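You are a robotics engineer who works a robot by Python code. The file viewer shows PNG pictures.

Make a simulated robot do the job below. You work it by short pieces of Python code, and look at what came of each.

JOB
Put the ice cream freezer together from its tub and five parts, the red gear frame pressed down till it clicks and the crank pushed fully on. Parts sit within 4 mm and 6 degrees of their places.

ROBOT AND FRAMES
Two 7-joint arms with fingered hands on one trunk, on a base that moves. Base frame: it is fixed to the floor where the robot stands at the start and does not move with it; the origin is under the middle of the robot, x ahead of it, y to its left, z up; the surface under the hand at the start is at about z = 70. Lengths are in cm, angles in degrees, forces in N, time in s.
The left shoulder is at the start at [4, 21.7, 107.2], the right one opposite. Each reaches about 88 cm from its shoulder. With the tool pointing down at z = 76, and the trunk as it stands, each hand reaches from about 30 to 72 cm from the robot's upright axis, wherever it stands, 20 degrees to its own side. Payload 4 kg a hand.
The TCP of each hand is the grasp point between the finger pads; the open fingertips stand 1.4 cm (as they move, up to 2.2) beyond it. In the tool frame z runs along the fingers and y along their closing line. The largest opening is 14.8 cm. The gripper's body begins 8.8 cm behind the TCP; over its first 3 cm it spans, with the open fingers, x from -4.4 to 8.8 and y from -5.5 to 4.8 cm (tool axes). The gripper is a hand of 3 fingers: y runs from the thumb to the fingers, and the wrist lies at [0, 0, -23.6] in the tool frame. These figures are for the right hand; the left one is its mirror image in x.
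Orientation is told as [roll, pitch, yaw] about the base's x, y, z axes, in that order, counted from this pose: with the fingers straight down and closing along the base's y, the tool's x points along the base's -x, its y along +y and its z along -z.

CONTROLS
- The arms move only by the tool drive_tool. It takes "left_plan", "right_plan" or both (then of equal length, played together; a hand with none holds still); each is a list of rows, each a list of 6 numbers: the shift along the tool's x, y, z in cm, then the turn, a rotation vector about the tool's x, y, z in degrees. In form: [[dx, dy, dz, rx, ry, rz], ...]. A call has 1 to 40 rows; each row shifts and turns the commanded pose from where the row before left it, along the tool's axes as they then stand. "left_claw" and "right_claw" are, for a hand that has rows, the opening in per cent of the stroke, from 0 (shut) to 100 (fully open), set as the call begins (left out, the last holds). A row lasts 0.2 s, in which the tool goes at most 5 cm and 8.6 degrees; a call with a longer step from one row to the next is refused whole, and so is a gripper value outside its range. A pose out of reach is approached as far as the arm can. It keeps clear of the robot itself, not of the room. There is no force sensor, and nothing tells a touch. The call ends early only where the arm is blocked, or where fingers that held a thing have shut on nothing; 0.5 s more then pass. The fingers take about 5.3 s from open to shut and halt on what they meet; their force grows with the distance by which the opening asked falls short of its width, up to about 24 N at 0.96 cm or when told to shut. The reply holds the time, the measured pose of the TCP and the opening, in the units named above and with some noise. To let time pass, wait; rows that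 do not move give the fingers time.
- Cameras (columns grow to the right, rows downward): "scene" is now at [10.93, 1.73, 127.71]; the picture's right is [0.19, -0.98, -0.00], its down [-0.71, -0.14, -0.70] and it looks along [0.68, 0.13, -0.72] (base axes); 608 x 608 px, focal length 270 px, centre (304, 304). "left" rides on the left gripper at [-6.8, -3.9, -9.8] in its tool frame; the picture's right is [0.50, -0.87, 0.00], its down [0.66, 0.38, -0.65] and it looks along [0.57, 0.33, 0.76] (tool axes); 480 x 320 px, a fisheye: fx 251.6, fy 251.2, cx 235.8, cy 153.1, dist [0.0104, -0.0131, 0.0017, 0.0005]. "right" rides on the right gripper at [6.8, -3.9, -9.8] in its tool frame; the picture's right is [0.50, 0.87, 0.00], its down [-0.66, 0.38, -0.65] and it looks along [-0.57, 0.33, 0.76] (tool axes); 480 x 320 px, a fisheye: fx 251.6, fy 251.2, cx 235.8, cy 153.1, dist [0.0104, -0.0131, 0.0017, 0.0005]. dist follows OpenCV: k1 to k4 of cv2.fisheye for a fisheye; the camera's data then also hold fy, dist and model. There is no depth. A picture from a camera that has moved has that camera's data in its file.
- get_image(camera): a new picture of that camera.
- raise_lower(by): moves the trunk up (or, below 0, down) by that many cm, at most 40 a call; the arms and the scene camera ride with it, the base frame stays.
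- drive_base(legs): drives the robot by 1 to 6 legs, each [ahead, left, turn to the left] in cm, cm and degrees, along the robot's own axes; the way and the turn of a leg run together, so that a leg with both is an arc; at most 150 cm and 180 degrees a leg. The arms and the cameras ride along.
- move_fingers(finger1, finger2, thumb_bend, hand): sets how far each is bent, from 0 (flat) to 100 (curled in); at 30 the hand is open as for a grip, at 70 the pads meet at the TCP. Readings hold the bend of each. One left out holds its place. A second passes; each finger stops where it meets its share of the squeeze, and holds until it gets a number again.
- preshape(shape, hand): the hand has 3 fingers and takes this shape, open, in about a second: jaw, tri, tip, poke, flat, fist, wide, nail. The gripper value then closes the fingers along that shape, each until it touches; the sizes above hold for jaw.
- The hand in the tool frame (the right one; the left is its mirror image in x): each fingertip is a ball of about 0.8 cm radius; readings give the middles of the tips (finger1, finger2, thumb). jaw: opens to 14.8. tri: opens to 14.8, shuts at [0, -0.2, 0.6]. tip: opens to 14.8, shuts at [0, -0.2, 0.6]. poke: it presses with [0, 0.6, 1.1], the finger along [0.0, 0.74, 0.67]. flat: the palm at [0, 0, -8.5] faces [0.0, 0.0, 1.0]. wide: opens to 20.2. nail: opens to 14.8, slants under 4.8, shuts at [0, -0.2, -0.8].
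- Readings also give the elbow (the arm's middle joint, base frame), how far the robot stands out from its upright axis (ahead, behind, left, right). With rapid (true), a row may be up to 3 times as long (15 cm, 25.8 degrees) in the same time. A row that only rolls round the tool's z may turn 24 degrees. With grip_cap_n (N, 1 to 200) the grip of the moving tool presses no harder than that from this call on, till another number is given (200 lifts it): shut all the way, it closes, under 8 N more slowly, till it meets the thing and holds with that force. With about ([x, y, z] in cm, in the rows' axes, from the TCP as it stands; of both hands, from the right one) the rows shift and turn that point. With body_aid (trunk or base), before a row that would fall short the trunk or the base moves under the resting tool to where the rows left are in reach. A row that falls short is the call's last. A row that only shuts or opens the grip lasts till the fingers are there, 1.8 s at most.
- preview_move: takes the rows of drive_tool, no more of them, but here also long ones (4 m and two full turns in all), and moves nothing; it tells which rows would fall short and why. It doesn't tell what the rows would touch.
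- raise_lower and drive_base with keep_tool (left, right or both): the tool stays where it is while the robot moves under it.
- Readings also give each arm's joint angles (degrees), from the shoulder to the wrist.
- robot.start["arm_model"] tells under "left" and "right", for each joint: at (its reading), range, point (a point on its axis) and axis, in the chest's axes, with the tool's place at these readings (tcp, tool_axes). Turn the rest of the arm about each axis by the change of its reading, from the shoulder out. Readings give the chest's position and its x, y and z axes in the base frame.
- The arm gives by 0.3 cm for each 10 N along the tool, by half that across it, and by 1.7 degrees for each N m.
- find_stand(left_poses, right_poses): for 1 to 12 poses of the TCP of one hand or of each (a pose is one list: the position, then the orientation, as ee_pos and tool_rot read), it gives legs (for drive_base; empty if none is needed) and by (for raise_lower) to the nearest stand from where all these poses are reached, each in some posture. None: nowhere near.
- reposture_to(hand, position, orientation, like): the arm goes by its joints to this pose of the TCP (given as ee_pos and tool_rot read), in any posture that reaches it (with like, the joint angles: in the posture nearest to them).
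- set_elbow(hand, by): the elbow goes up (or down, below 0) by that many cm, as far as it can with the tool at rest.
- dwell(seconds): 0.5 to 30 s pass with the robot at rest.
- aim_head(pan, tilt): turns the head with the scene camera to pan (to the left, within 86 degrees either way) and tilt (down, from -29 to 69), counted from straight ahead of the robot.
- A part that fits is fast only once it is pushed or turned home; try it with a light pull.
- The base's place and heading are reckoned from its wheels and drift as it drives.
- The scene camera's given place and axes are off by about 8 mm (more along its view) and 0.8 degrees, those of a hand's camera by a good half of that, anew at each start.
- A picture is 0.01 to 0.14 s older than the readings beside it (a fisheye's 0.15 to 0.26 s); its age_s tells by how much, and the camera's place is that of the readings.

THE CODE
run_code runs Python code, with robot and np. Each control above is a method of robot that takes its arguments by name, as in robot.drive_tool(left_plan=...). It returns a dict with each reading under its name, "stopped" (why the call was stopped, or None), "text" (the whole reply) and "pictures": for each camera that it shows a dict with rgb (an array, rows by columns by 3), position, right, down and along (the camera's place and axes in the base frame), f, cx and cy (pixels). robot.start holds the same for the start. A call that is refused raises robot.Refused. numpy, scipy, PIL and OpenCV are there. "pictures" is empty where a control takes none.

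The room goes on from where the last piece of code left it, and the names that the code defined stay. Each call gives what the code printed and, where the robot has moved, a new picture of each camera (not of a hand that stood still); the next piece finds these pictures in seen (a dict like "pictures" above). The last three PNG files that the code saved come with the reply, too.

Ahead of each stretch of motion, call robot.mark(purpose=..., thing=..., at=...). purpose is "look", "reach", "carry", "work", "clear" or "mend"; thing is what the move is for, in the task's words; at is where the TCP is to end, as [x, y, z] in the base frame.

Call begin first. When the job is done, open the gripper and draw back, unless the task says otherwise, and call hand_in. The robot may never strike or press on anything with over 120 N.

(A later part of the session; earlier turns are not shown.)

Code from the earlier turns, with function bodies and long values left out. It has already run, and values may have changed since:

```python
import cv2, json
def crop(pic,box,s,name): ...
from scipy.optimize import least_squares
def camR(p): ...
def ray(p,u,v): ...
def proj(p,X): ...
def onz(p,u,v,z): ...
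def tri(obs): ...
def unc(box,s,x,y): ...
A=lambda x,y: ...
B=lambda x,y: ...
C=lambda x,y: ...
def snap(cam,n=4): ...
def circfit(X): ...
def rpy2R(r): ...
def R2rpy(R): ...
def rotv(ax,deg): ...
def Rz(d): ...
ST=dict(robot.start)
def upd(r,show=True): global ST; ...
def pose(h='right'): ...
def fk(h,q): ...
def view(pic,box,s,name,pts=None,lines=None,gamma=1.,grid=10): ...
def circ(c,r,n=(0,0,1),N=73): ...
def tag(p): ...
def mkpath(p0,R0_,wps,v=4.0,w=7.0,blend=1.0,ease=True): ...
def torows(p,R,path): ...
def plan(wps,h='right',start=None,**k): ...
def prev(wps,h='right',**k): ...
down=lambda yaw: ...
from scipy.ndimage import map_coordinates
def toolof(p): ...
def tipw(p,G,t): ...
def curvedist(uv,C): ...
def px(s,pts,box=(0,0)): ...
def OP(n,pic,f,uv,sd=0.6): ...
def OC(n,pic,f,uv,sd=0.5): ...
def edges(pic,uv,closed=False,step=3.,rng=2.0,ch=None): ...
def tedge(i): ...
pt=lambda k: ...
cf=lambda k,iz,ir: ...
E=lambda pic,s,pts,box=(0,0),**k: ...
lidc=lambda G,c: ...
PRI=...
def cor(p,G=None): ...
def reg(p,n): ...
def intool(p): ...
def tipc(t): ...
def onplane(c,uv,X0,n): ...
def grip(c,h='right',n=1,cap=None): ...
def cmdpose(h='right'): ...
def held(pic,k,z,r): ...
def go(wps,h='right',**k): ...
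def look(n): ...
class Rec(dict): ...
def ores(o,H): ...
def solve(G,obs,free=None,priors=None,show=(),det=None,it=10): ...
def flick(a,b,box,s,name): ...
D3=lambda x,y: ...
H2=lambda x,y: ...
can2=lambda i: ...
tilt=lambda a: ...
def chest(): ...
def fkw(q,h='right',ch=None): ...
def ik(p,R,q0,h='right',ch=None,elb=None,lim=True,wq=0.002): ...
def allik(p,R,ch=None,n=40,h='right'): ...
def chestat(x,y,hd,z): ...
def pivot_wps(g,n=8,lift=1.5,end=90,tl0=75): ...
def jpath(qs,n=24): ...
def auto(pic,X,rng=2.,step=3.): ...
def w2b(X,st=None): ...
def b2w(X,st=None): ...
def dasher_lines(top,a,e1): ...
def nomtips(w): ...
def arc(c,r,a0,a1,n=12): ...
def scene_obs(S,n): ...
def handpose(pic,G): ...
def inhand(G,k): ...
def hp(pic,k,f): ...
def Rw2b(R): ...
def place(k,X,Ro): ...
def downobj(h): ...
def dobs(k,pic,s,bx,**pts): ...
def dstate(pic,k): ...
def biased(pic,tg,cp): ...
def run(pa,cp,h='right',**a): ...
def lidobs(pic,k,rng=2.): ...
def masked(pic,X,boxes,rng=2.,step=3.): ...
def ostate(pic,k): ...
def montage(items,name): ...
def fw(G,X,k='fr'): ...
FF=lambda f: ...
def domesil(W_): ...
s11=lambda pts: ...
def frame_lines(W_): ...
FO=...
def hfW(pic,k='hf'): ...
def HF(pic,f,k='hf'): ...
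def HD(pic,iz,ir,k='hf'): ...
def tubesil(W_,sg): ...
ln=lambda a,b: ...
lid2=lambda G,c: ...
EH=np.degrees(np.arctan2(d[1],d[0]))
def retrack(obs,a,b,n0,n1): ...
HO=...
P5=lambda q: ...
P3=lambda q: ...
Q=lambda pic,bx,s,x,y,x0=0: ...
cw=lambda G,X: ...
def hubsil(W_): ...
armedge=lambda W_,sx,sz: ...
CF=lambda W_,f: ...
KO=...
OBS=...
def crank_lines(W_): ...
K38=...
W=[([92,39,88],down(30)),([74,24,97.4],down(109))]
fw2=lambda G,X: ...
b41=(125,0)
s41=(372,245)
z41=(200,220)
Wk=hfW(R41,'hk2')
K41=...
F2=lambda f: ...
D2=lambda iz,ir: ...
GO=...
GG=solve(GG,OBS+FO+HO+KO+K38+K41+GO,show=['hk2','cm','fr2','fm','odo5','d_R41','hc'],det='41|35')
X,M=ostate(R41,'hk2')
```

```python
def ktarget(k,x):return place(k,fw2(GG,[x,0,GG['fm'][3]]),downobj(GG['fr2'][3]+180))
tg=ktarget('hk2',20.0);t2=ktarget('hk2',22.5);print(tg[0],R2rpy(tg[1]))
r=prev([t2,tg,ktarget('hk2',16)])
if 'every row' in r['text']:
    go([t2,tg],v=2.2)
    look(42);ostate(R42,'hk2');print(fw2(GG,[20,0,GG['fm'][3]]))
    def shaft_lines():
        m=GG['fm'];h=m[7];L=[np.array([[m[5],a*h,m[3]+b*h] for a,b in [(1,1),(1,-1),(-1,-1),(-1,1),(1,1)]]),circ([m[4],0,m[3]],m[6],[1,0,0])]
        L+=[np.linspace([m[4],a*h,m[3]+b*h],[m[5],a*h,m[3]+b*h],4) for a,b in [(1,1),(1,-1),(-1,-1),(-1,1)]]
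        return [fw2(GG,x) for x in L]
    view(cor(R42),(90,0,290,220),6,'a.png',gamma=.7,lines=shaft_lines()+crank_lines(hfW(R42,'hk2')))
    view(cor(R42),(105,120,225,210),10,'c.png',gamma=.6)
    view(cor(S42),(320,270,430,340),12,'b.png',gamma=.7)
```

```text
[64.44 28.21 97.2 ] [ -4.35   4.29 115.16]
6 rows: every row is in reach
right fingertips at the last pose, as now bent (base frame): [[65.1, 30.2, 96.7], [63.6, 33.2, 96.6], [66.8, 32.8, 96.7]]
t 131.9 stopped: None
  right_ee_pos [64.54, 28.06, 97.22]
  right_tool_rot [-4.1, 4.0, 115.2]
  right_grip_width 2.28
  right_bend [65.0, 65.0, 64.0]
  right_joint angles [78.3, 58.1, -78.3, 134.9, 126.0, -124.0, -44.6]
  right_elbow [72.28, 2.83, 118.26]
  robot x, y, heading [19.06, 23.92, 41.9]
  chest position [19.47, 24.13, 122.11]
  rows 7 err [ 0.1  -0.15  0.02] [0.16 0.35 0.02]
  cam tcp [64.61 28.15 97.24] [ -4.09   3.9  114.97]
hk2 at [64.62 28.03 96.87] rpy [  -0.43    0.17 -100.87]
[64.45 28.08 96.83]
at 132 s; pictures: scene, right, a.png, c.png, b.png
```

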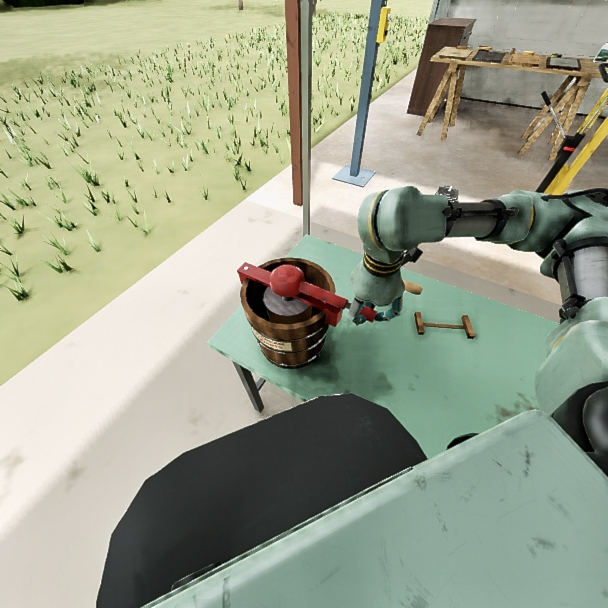

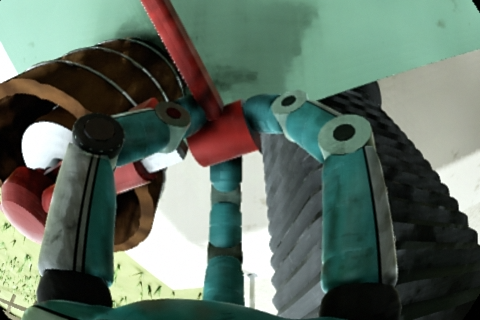

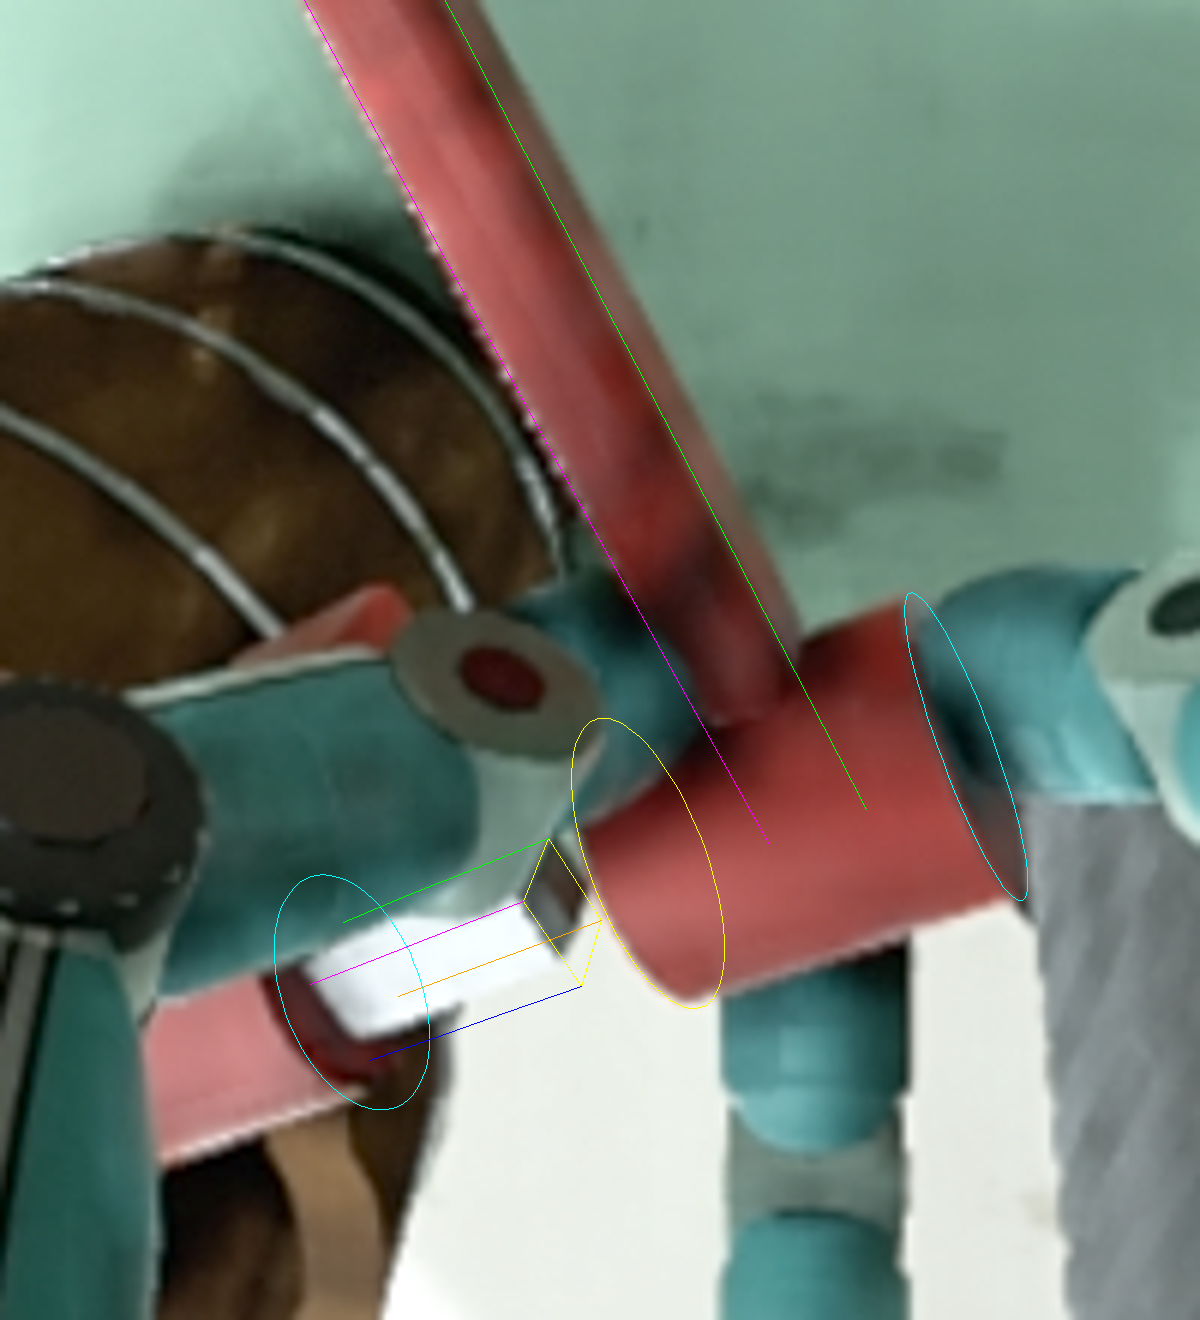

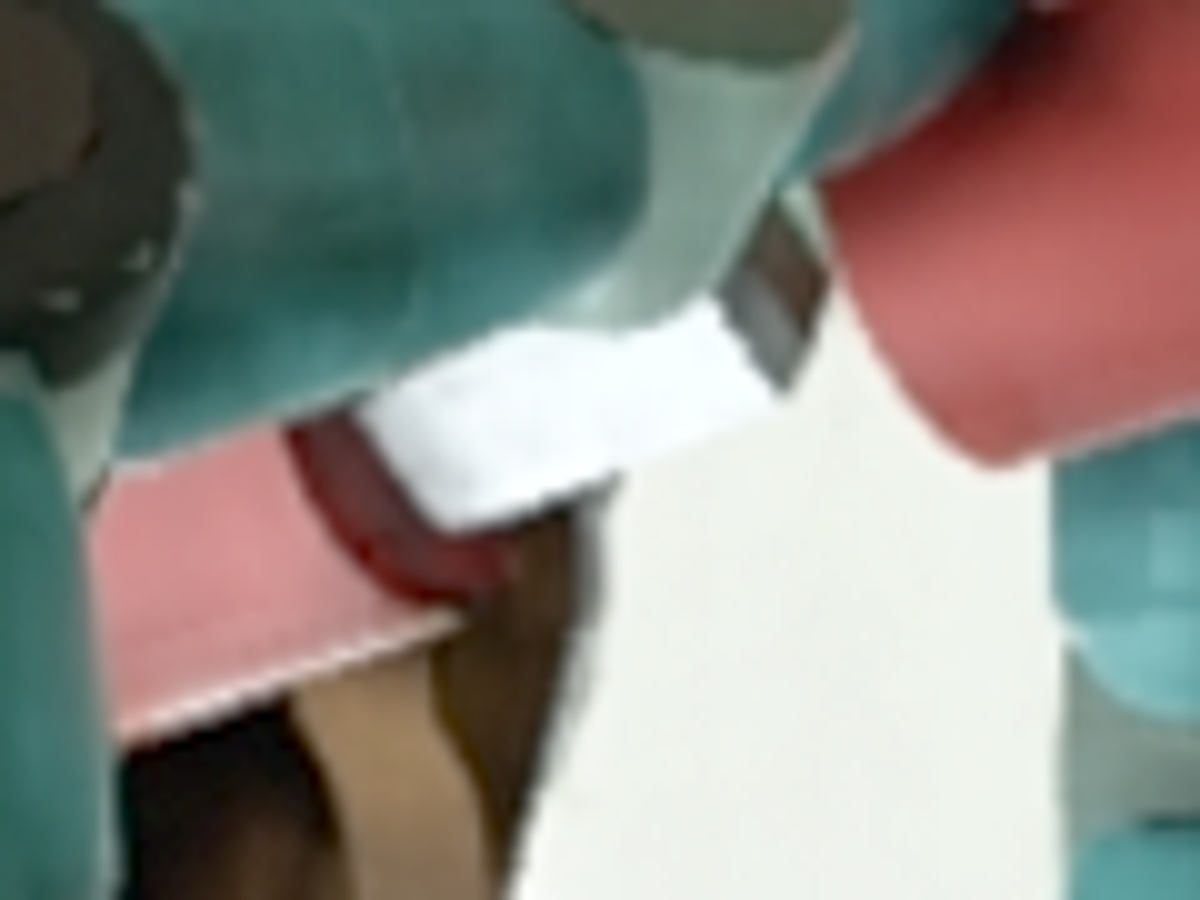

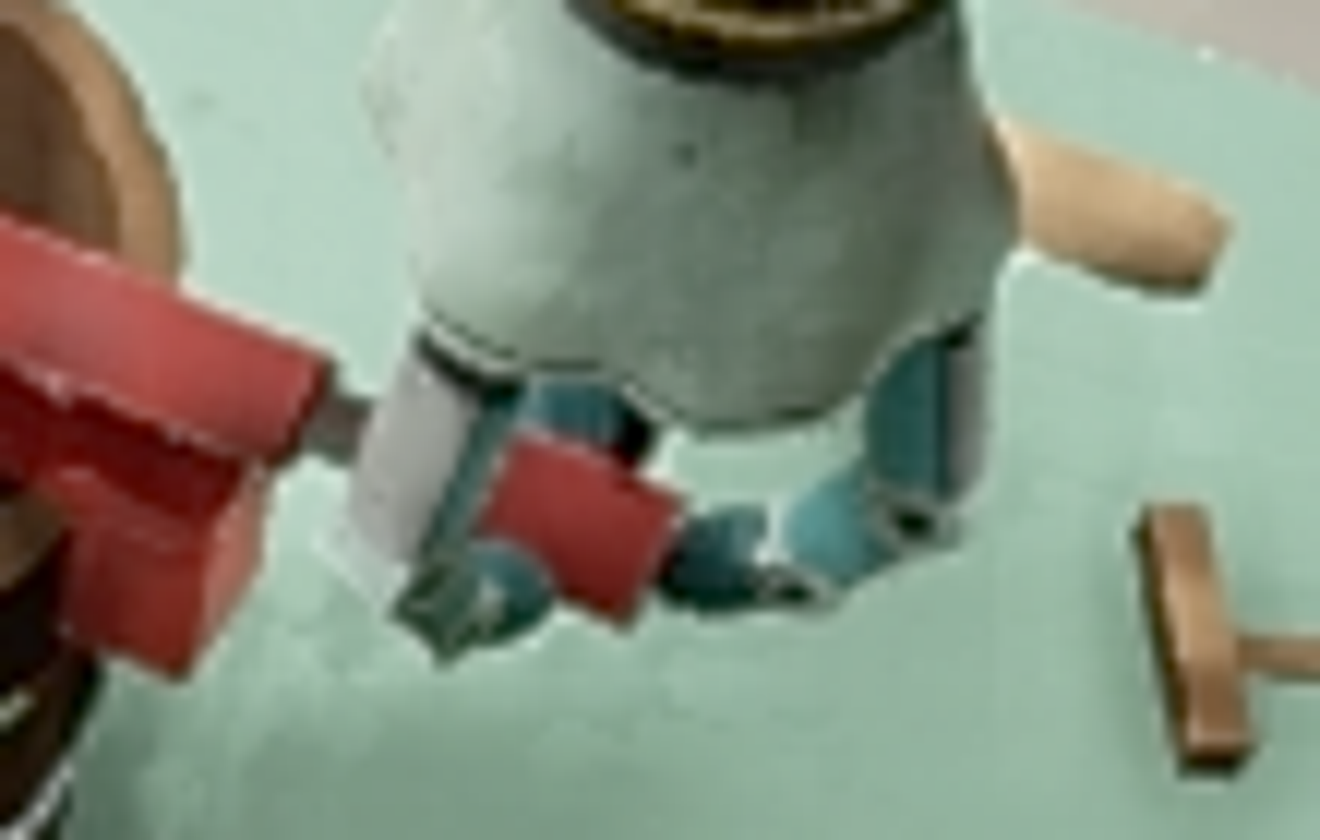

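```python
c42=(105,120);a42=(90,0);s42=(320,270)
GG['hk3']=GG['hk2'].copy();PRI['hk3']=(GG['hk2'].copy(),np.array([.1,.1,.1,1,1,1]));Wk=hfW(R42,'hk3');GG['h2']=np.array([.38]);PRI['h2']=(.38,.1)
K42=[OC('k hub R42',R42,hubsil(Wk),np.r_[E(R42,10,[(822,200),(850,280),(895,365),(955,445)],c42,rng=1.5,step=1.5),E(R42,6,[(705,1003),(860,957),(1000,906)],a42,rng=1.,step=1.5),E(R42,6,[(898,598),(815,632)],a42,rng=1.5,step=1.5)],.35),
 OC('k back R42',R42,CF(Wk,lambda m:circ([-m[2],0,0],m[0],[1,0,0])),E(R42,6,[(953,785),(972,835),(995,878)],a42,rng=1.5,step=1.5)),
 OC('k armF R42',R42,armedge(Wk,1,1),E(R42,7,[(110,10),(290,345),(460,645)],b41,rng=1.5)),OC('k armBb R42',R42,armedge(Wk,-1,-1),E(R42,7,[(322,10),(520,380),(682,722)],b41,rng=1.5)),
 OC('k hub S42',S42,hubsil(Wk),px(12,[(530,437),(660,492),(668,540),(645,590),(605,616),(565,598)],s42),.5),OP('k end S42',S42,CF(Wk,lambda m:[-m[6],-m[5],0]),px(12,[(1218,255)],s42),.6)]
tipc2=lambda a,b:(lambda G,c:fw2(G,[G['fm'][5],a*G['h2'][0],G['fm'][3]+b*G['h2'][0]]))
G42=[OP('g t1 R42',R42,tipc2(-1,1),px(10,[(783,395)],c42)),OP('g t2 R42',R42,tipc2(1,1),px(10,[(712,295)],c42)),OP('g t3 R42',R42,tipc2(-1,-1),px(10,[(832,278)],c42)),OP('g t4 R42',R42,tipc2(1,-1),px(10,[(775,195)],c42),1),
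 OP('g root R42',R42,F2(lambda m:[m[4],-m[7],m[3]+m[7]]),px(10,[(445,534)],c42),1),
 OC('g edge R42',R42,F2(lambda m:np.linspace([14,-m[7],m[3]+m[7]],[18,-m[7],m[3]+m[7]],6)),E(R42,10,[(480,526),(610,473)],c42,step=1.5,rng=1.5)),
 OC('g tend R42',R42,F2(lambda m:circ([m[4],0,m[3]],m[6],[1,0,0])),E(R42,10,[(285,445),(312,510),(355,567),(410,602)],c42,step=1.5,rng=1.5)),
 OC('g tube R42',R42,tubesil(fw2,1),E(R42,10,[(135,745),(290,686),(445,632)],c42,rng=1.5)),
 OC('g tubeL S42',S42,tubesil(fw2,-1),E(S42,12,[(195,300),(320,353)],s42,rng=1.2,step=1.5)),OP('g tube S42',S42,F2(lambda m:[m[4],0,m[3]]),px(12,[(310,418)],s42),1),
 OC('tubi S42',S42,cf('tub',2,4),E(S42,7,[(338,450),(326,520),(355,610),(440,685),(560,724),(680,722),(790,690)],z41)),
 OC('tubo S42',S42,cf('tub',2,3),E(S42,7,[(440,308),(520,275),(630,261),(750,283),(860,348),(925,430),(946,495)],z41))]
ALL=OBS+FO+HO+KO+K38+K41+GO+K42+G42
GG=solve(GG,ALL,show=['hk3','fr2','fm','h2','odo5','d_R42'],det='42')
def rel(pic,k):
    X,M=ostate(pic,k);F=Rz(GG['fr2'][3]);fr=F.T@(X+M[:,0]*GG['cm'][1]-GG['fr2'][:3])-[0,0,GG['fm'][3]]
    print('hub front in shaft frame',fr,'gap to tube',fr[0]-GG['fm'][4],'axis',F.T@M[:,0],'arm',F.T@M[:,1])
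rel(R42,'hk3')
view(cor(R42),(105,90,275,210),7,'a.png',gamma=.7,lines=shaft_lines()+crank_lines(Wk)[:2])
view(cor(S42),(320,270,430,340),12,'b.png',gamma=.7,lines=shaft_lines()+crank_lines(Wk))
```

```text
hk3 [  -0.07    0.06    0.37   -3.9    -3.6  -144.34] +- [0.04 0.02 0.06 0.72 0.46 0.31]
fr2 [  68.16   47.75   94.79 -100.63] +- [0.05 0.06 0.08 0.17]
fm [12.37 13.94  1.78  2.   14.83 17.37  1.19  0.48  0.96] +- [0.03 0.05 0.01 0.06 0.07 0.07 0.01 0.01 0.07]
h2 [0.42] +- [0.02]
odo5 [-0.09 -0.05 -0.26] +- [0.11 0.11 0.16]
d_R42 [-0.08 -0.01  0.03  0.02  0.03  0.04] +- [0.05 0.06 0.05 0.1  0.1  0.1 ]
   k hub R42        n=54 mean -0.03 rms 0.33 
   k back R42       n=11 mean -0.03 rms 0.11 
   k armF R42       n=34 mean 0.02 rms 0.61 
   k armBb R42      n=38 mean -0.04 rms 0.13 
   k hub S42        n=6 mean -0.51 rms 0.63 
   k end S42        n=2 mean 0.09 rms 0.31 [-0.2   0.39]
   g t1 R42         n=2 mean 0.31 rms 0.71 [ 0.95 -0.32]
   g t2 R42         n=2 mean -1.03 rms 1.50 [ 0.05 -2.12]
   g t3 R42         n=2 mean 0.74 rms 1.91 [-1.02  2.5 ]
   g t4 R42         n=2 mean -1.73 rms 2.03 [-2.8  -0.66]
   g root R42       n=2 mean -0.34 rms 0.89 [-1.16  0.48]
   g edge R42       n=9 mean -0.01 rms 0.16 
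   g tend R42       n=13 mean -0.03 rms 0.20 
   g tube R42       n=10 mean 0.06 rms 0.14 
   g tubeL S42      n=7 mean -0.12 rms 0.13 
   g tube S42       n=2 mean -0.30 rms 0.36 [-0.49 -0.1 ]
   tubi S42         n=30 mean -0.02 rms 0.15 
   tubo S42         n=29 mean -0.07 rms 0.15 
hk3 at [64.46 28.01 96.9 ] rpy [   0.29   -0.13 -100.76]
hub front in shaft frame [18.47  0.    0.11] gap to tube 3.6375446362231028 axis [-1.  0. -0.] arm [0.   1.   0.01]
at 132 s; pictures: a.png, b.png
```

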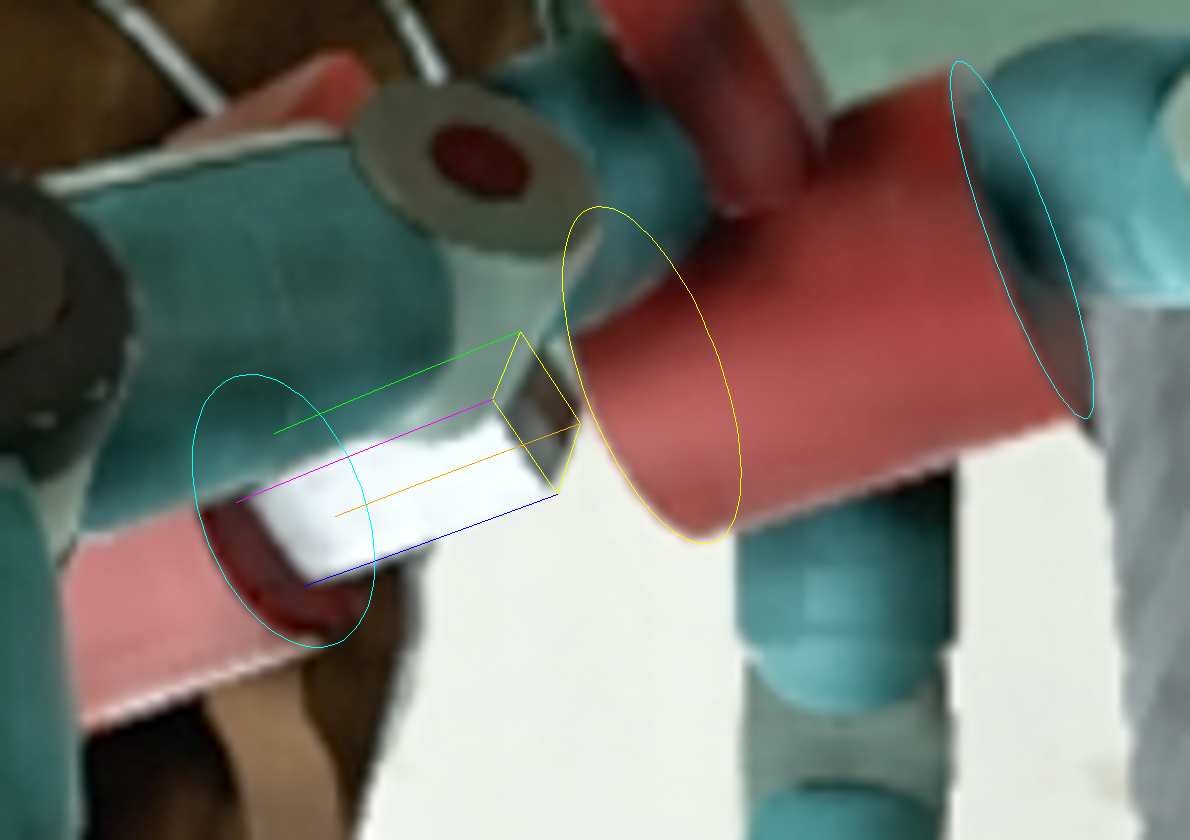

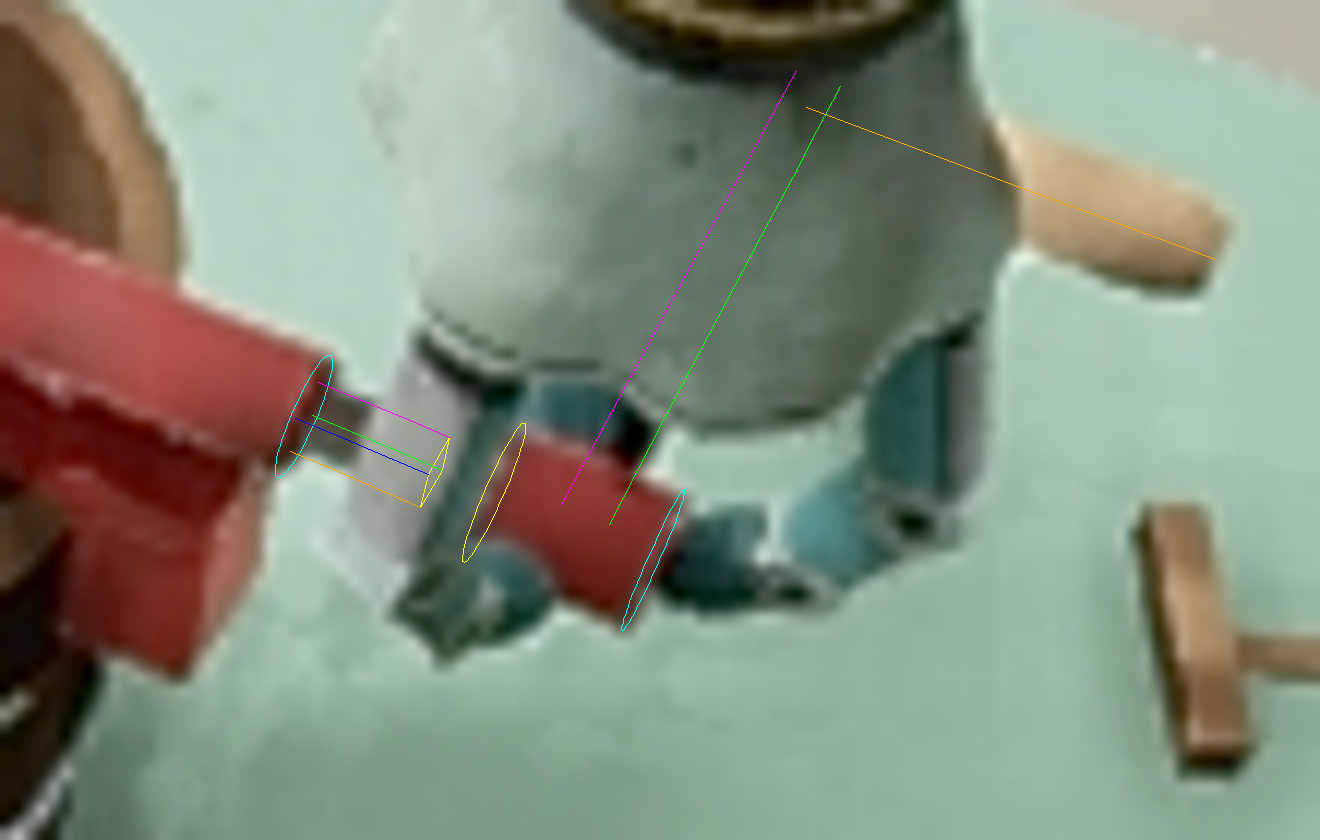

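```python
AX=Rw2b(Rz(GG['fr2'][3]))@[-1,0,0]
robot.mark(purpose='work',thing='crank',at=(pose()[0]+3.6*AX).tolist())
cp=cmdpose()
run([(cp[0]+AX*s+[0,0,-.1],cp[1]) for s in (.5,.9,1.2,1.45,1.7,2.0)],cp)
look(43);rel(R43,'hk3')
view(cor(R43),(105,90,275,210),7,'a.png',gamma=.7,lines=shaft_lines()[1:2]+crank_lines(hfW(R43,'hk3')))
flick(S42,S43,(220,240,440,380),6,'b.png')
```

```text
t 133.6 stopped: None
  right_ee_pos [64.92, 30.12, 97.19]
  right_tool_rot [-4.4, 4.2, 115.1]
  right_grip_width 2.24
  right_bend [65.0, 65.0, 64.0]
  right_joint angles [79.1, 54.7, -79.2, 131.8, 125.9, -124.6, -43.9]
  right_elbow [72.71, 4.84, 118.04]
  robot x, y, heading [19.06, 23.93, 41.9]
  chest position [19.46, 24.11, 122.11]
  rows 6 err [ 0.16 -0.02  0.14] [ 0.09  0.01 -0.07]
  cam tcp [64.92 30.12 97.16] [ -4.33   4.18 114.99]
hk3 at [64.87 29.98 96.78] rpy [   0.69   -0.22 -100.78]
hub front in shaft frame [16.45  0.05 -0.01] gap to tube 1.6217810386325038 axis [-1.  0. -0.] arm [0.   1.   0.01]
at 134 s; pictures: scene, right, a.png, b.png
```

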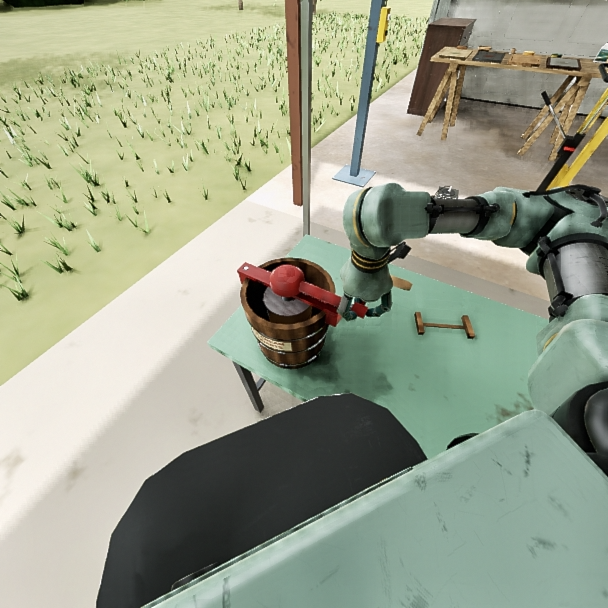

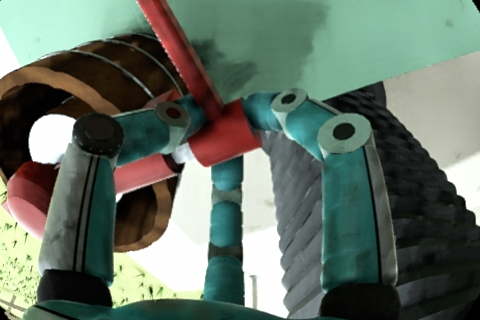

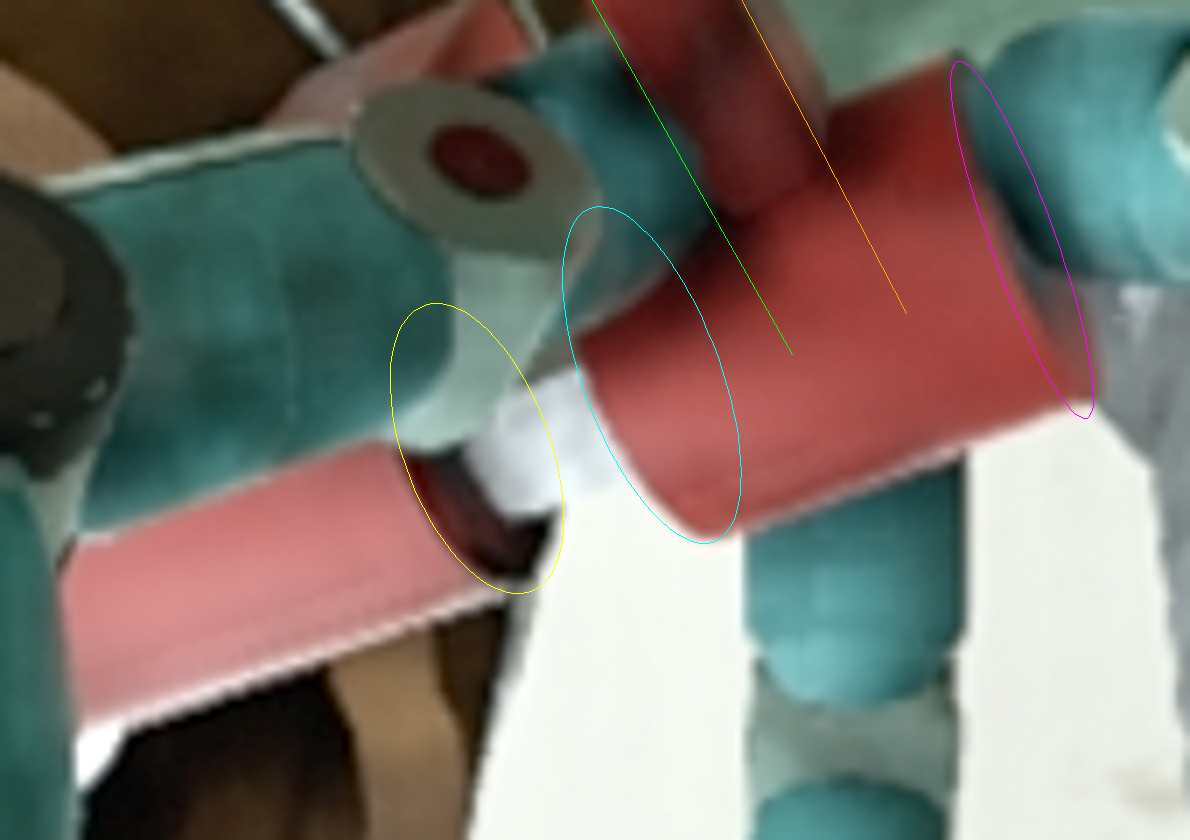

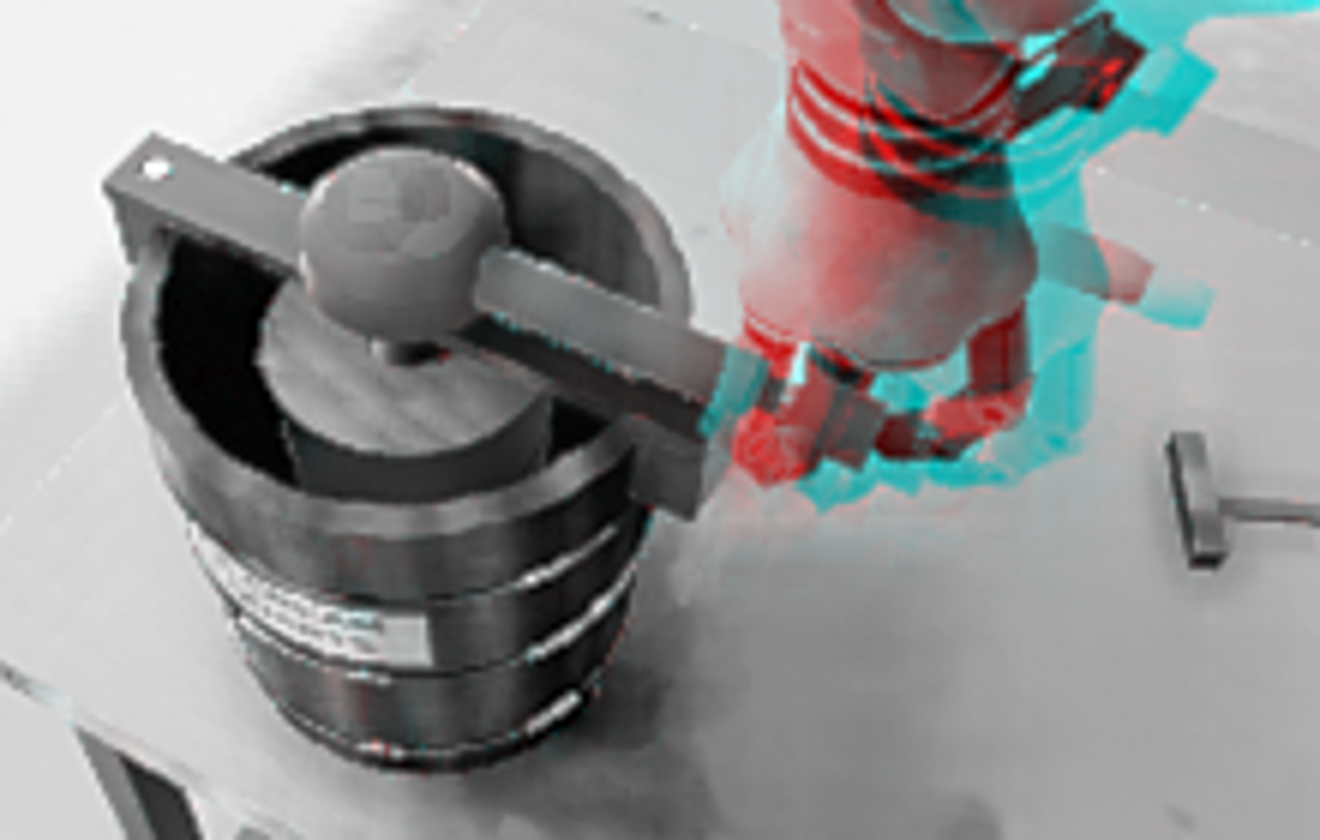

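```python
cp=cmdpose()
run([(cp[0]+AX*s,cp[1]) for s in (.3,.6,.9,1.2,1.45,1.65)],cp)
look(44);rel(R44,'hk3');print(ST['right_fingertips'])
view(cor(R44),(105,90,275,210),7,'a.png',gamma=.7,lines=shaft_lines()[1:2]+crank_lines(hfW(R44,'hk3')))
flick(S42,S44,(220,240,440,380),6,'b.png')
view(cor(R44),(165,125,235,185),14,'c.png',gamma=.6)
```

```text
t 135.0 stopped: None
  right_ee_pos [65.16, 31.38, 97.15]
  right_tool_rot [-4.2, 4.4, 114.8]
  right_grip_width 2.23
  right_bend [65.0, 65.0, 64.0]
  right_joint angles [79.6, 52.5, -79.6, 129.3, 126.0, -124.8, -43.9]
  right_elbow [73.04, 6.65, 118.24]
  robot x, y, heading [19.06, 23.91, 41.9]
  chest position [19.46, 23.87, 122.06]
  rows 6 err [ 0.04 -0.37  0.1 ] [-0.19  0.09 -0.38]
  cam tcp [65.08 31.48 97.17] [ -4.16   4.4  114.94]
hk3 at [65.03 31.34 96.79] rpy [   0.68   -0.5  -100.83]
hub front in shaft frame [15.09 -0.04 -0.01] gap to tube 0.2625569326980628 axis [-1.    0.   -0.01] arm [0.   1.   0.01]
[[1.71, 0.82, 0.5], [-1.63, 0.9, 0.56], [0.02, -1.66, 0.56]]
at 135 s; pictures: scene, right, a.png, b.png, c.png
```

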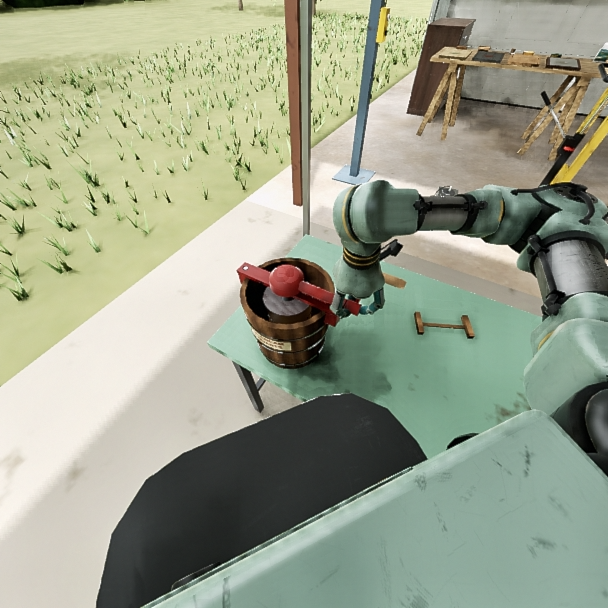

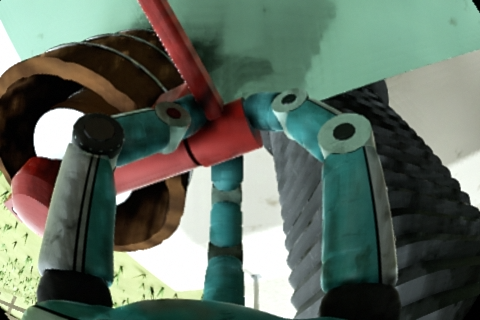

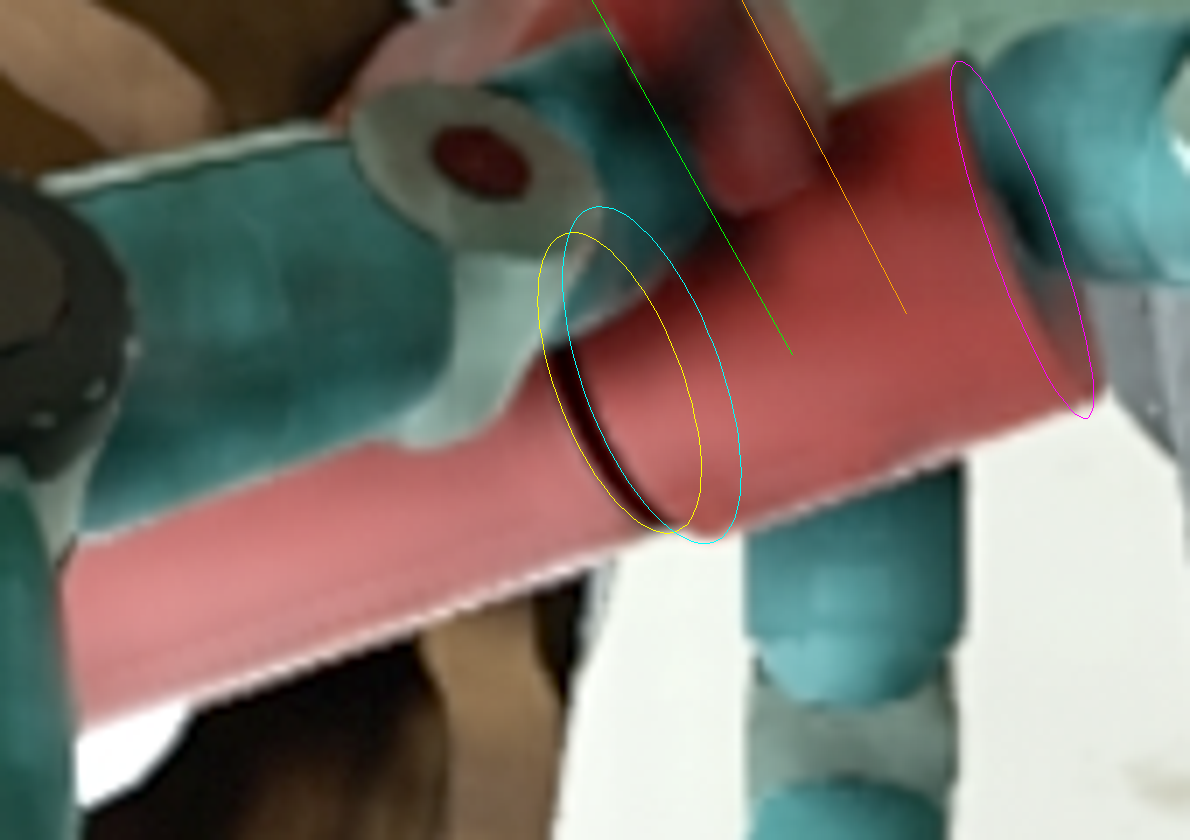

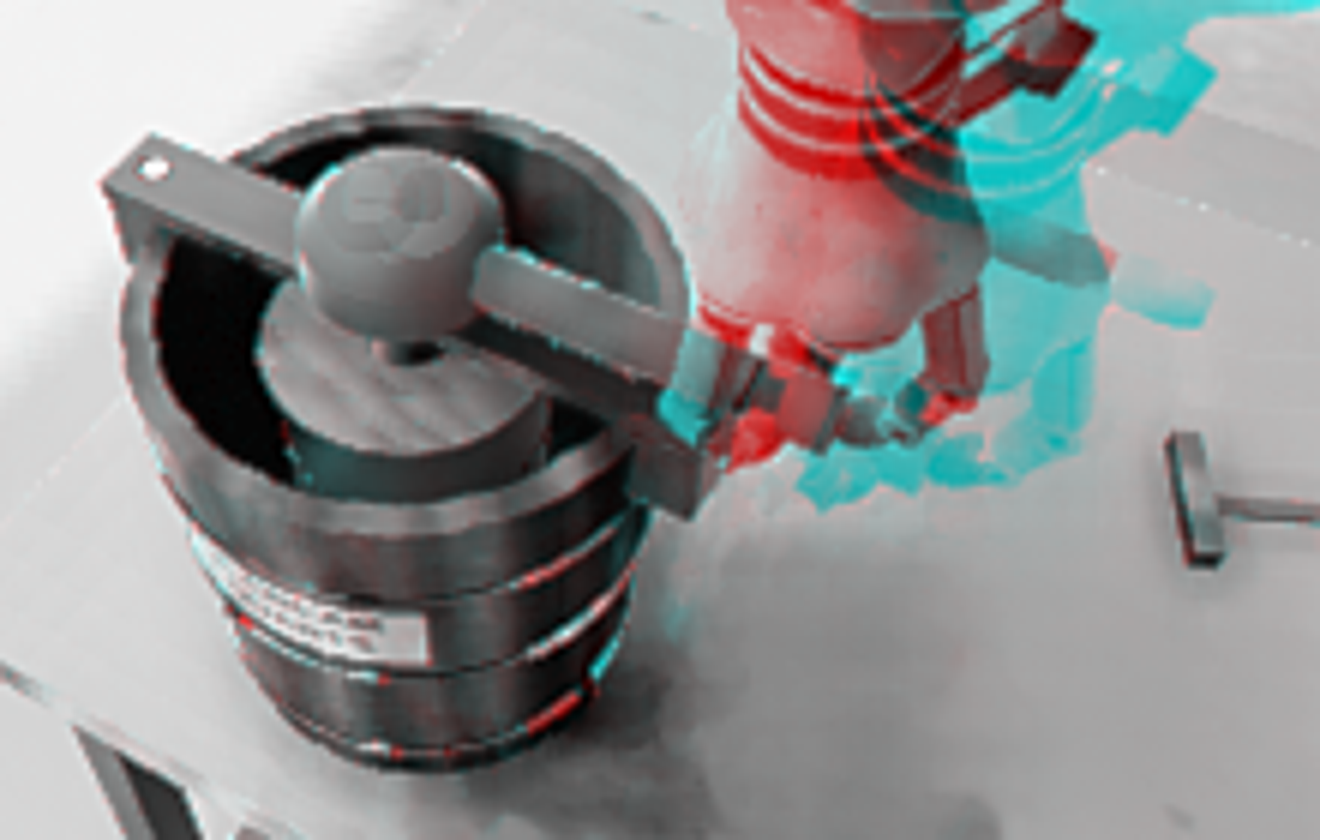

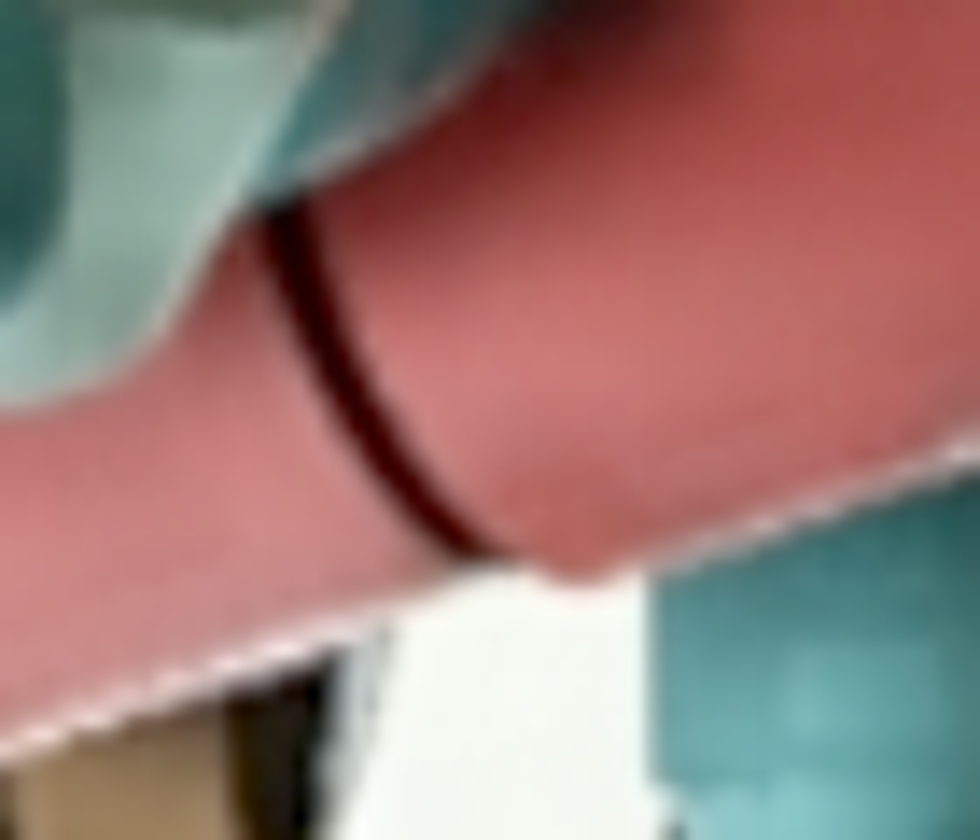

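```python
def shift(a,b,box):
    x0,y0,x1,y1=box;yy,xx=np.mgrid[y0:y1,x0:x1]
    A_=cv2.GaussianBlur(a['rgb'].astype(np.float32),(0,0),.8);B_=cv2.GaussianBlur(b['rgb'].astype(np.float32),(0,0),.8)
    f=lambda d:(np.stack([map_coordinates(B_[...,j],[yy+d[1],xx+d[0]],order=1) for j in range(3)],-1)*d[2]-A_[y0:y1,x0:x1]).ravel()
    return least_squares(f,[0.01,0.01,1],loss='soft_l1',f_scale=4,diff_step=None).x[:2]
REG={'frame end':(232,257,268,282),'dome':(266,258,310,298),'tub foot':(262,356,322,373),'rest':(408,306,480,344),'table corner':(204,325,235,356),'far':(325,150,380,192)}
for n,bx in REG.items():print(n,shift(S42,S43,bx),shift(S42,S44,bx))
def gapw(pic):
    out=[]
    for a,b in [((262,320),(392,255)),((300,410),(420,335)),((350,490),(462,405))]:
        q=np.linspace(*px(14,[a,b],(165,125)),60);g=map_coordinates(pic['rgb'][...,0].astype(float),[q[:,1],q[:,0]],order=1)
        base=np.linspace(g[0],g[-1],60);out.append(np.sum(1-g/base)*np.linalg.norm(q[1]-q[0]))
    return np.array(out)
print(gapw(R44))
```

```text
frame end [0.01 0.  ] [-0.26  0.  ]
dome [-0. -0.] [-0.41 -0.02]
tub foot [0.01 0.01] [0.   0.01]
rest [0.02 0.01] [-0.28 -0.09]
table corner [0.01 0.  ] [-0.03  0.03]
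far [0.02 0.  ] [-0.14 -0.  ]
[3.61 3.54 3.21]
at 135 s; pictures: none, as the robot has not moved
```

```python
cp=cmdpose();print(cp[0])
run([(cp[0]+AX*s,cp[1]) for s in (.15,.3,.3)],cp)
look(45);rel(R45,'hk3');print(gapw(R45))
for n,bx in REG.items():print(n,shift(S42,S45,bx))
flick(R44,R45,(105,90,275,210),7,'a.png');flick(S42,S45,(200,240,440,380),5,'b.png')
```

```text
[65.15 31.72 97.04]
t 136.1 stopped: None
  right_ee_pos [65.18, 31.57, 97.2]
  right_tool_rot [-4.0, 4.6, 114.7]
  right_grip_width 2.25
  right_bend [64.0, 65.0, 65.0]
  right_joint angles [79.7, 52.0, -79.9, 128.5, 126.3, -125.0, -43.9]
  right_elbow [72.88, 6.43, 118.26]
  robot x, y, heading [19.06, 23.91, 41.9]
  chest position [19.46, 23.83, 122.03]
  rows 3 err [-0.02 -0.45  0.16] [-0.44  0.18 -0.49]
  cam tcp [65.38 31.65 97.13] [ -3.99   4.54 114.75]
hk3 at [65.34 31.51 96.75] rpy [   0.62   -0.72 -101.04]
hub front in shaft frame [14.87  0.23 -0.06] gap to tube 0.03872410827891848 axis [-1.    0.01 -0.01] arm [0.01 1.   0.01]
[3.65 3.62 3.36]
frame end [-0.44 -0.  ]
dome [-0.62 -0.01]
tub foot [-0.19 -0.01]
rest [-0.47 -0.15]
table corner [0.01 0.02]
far [-0.14 -0.  ]
at 136 s; pictures: scene, a.png, b.png
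```

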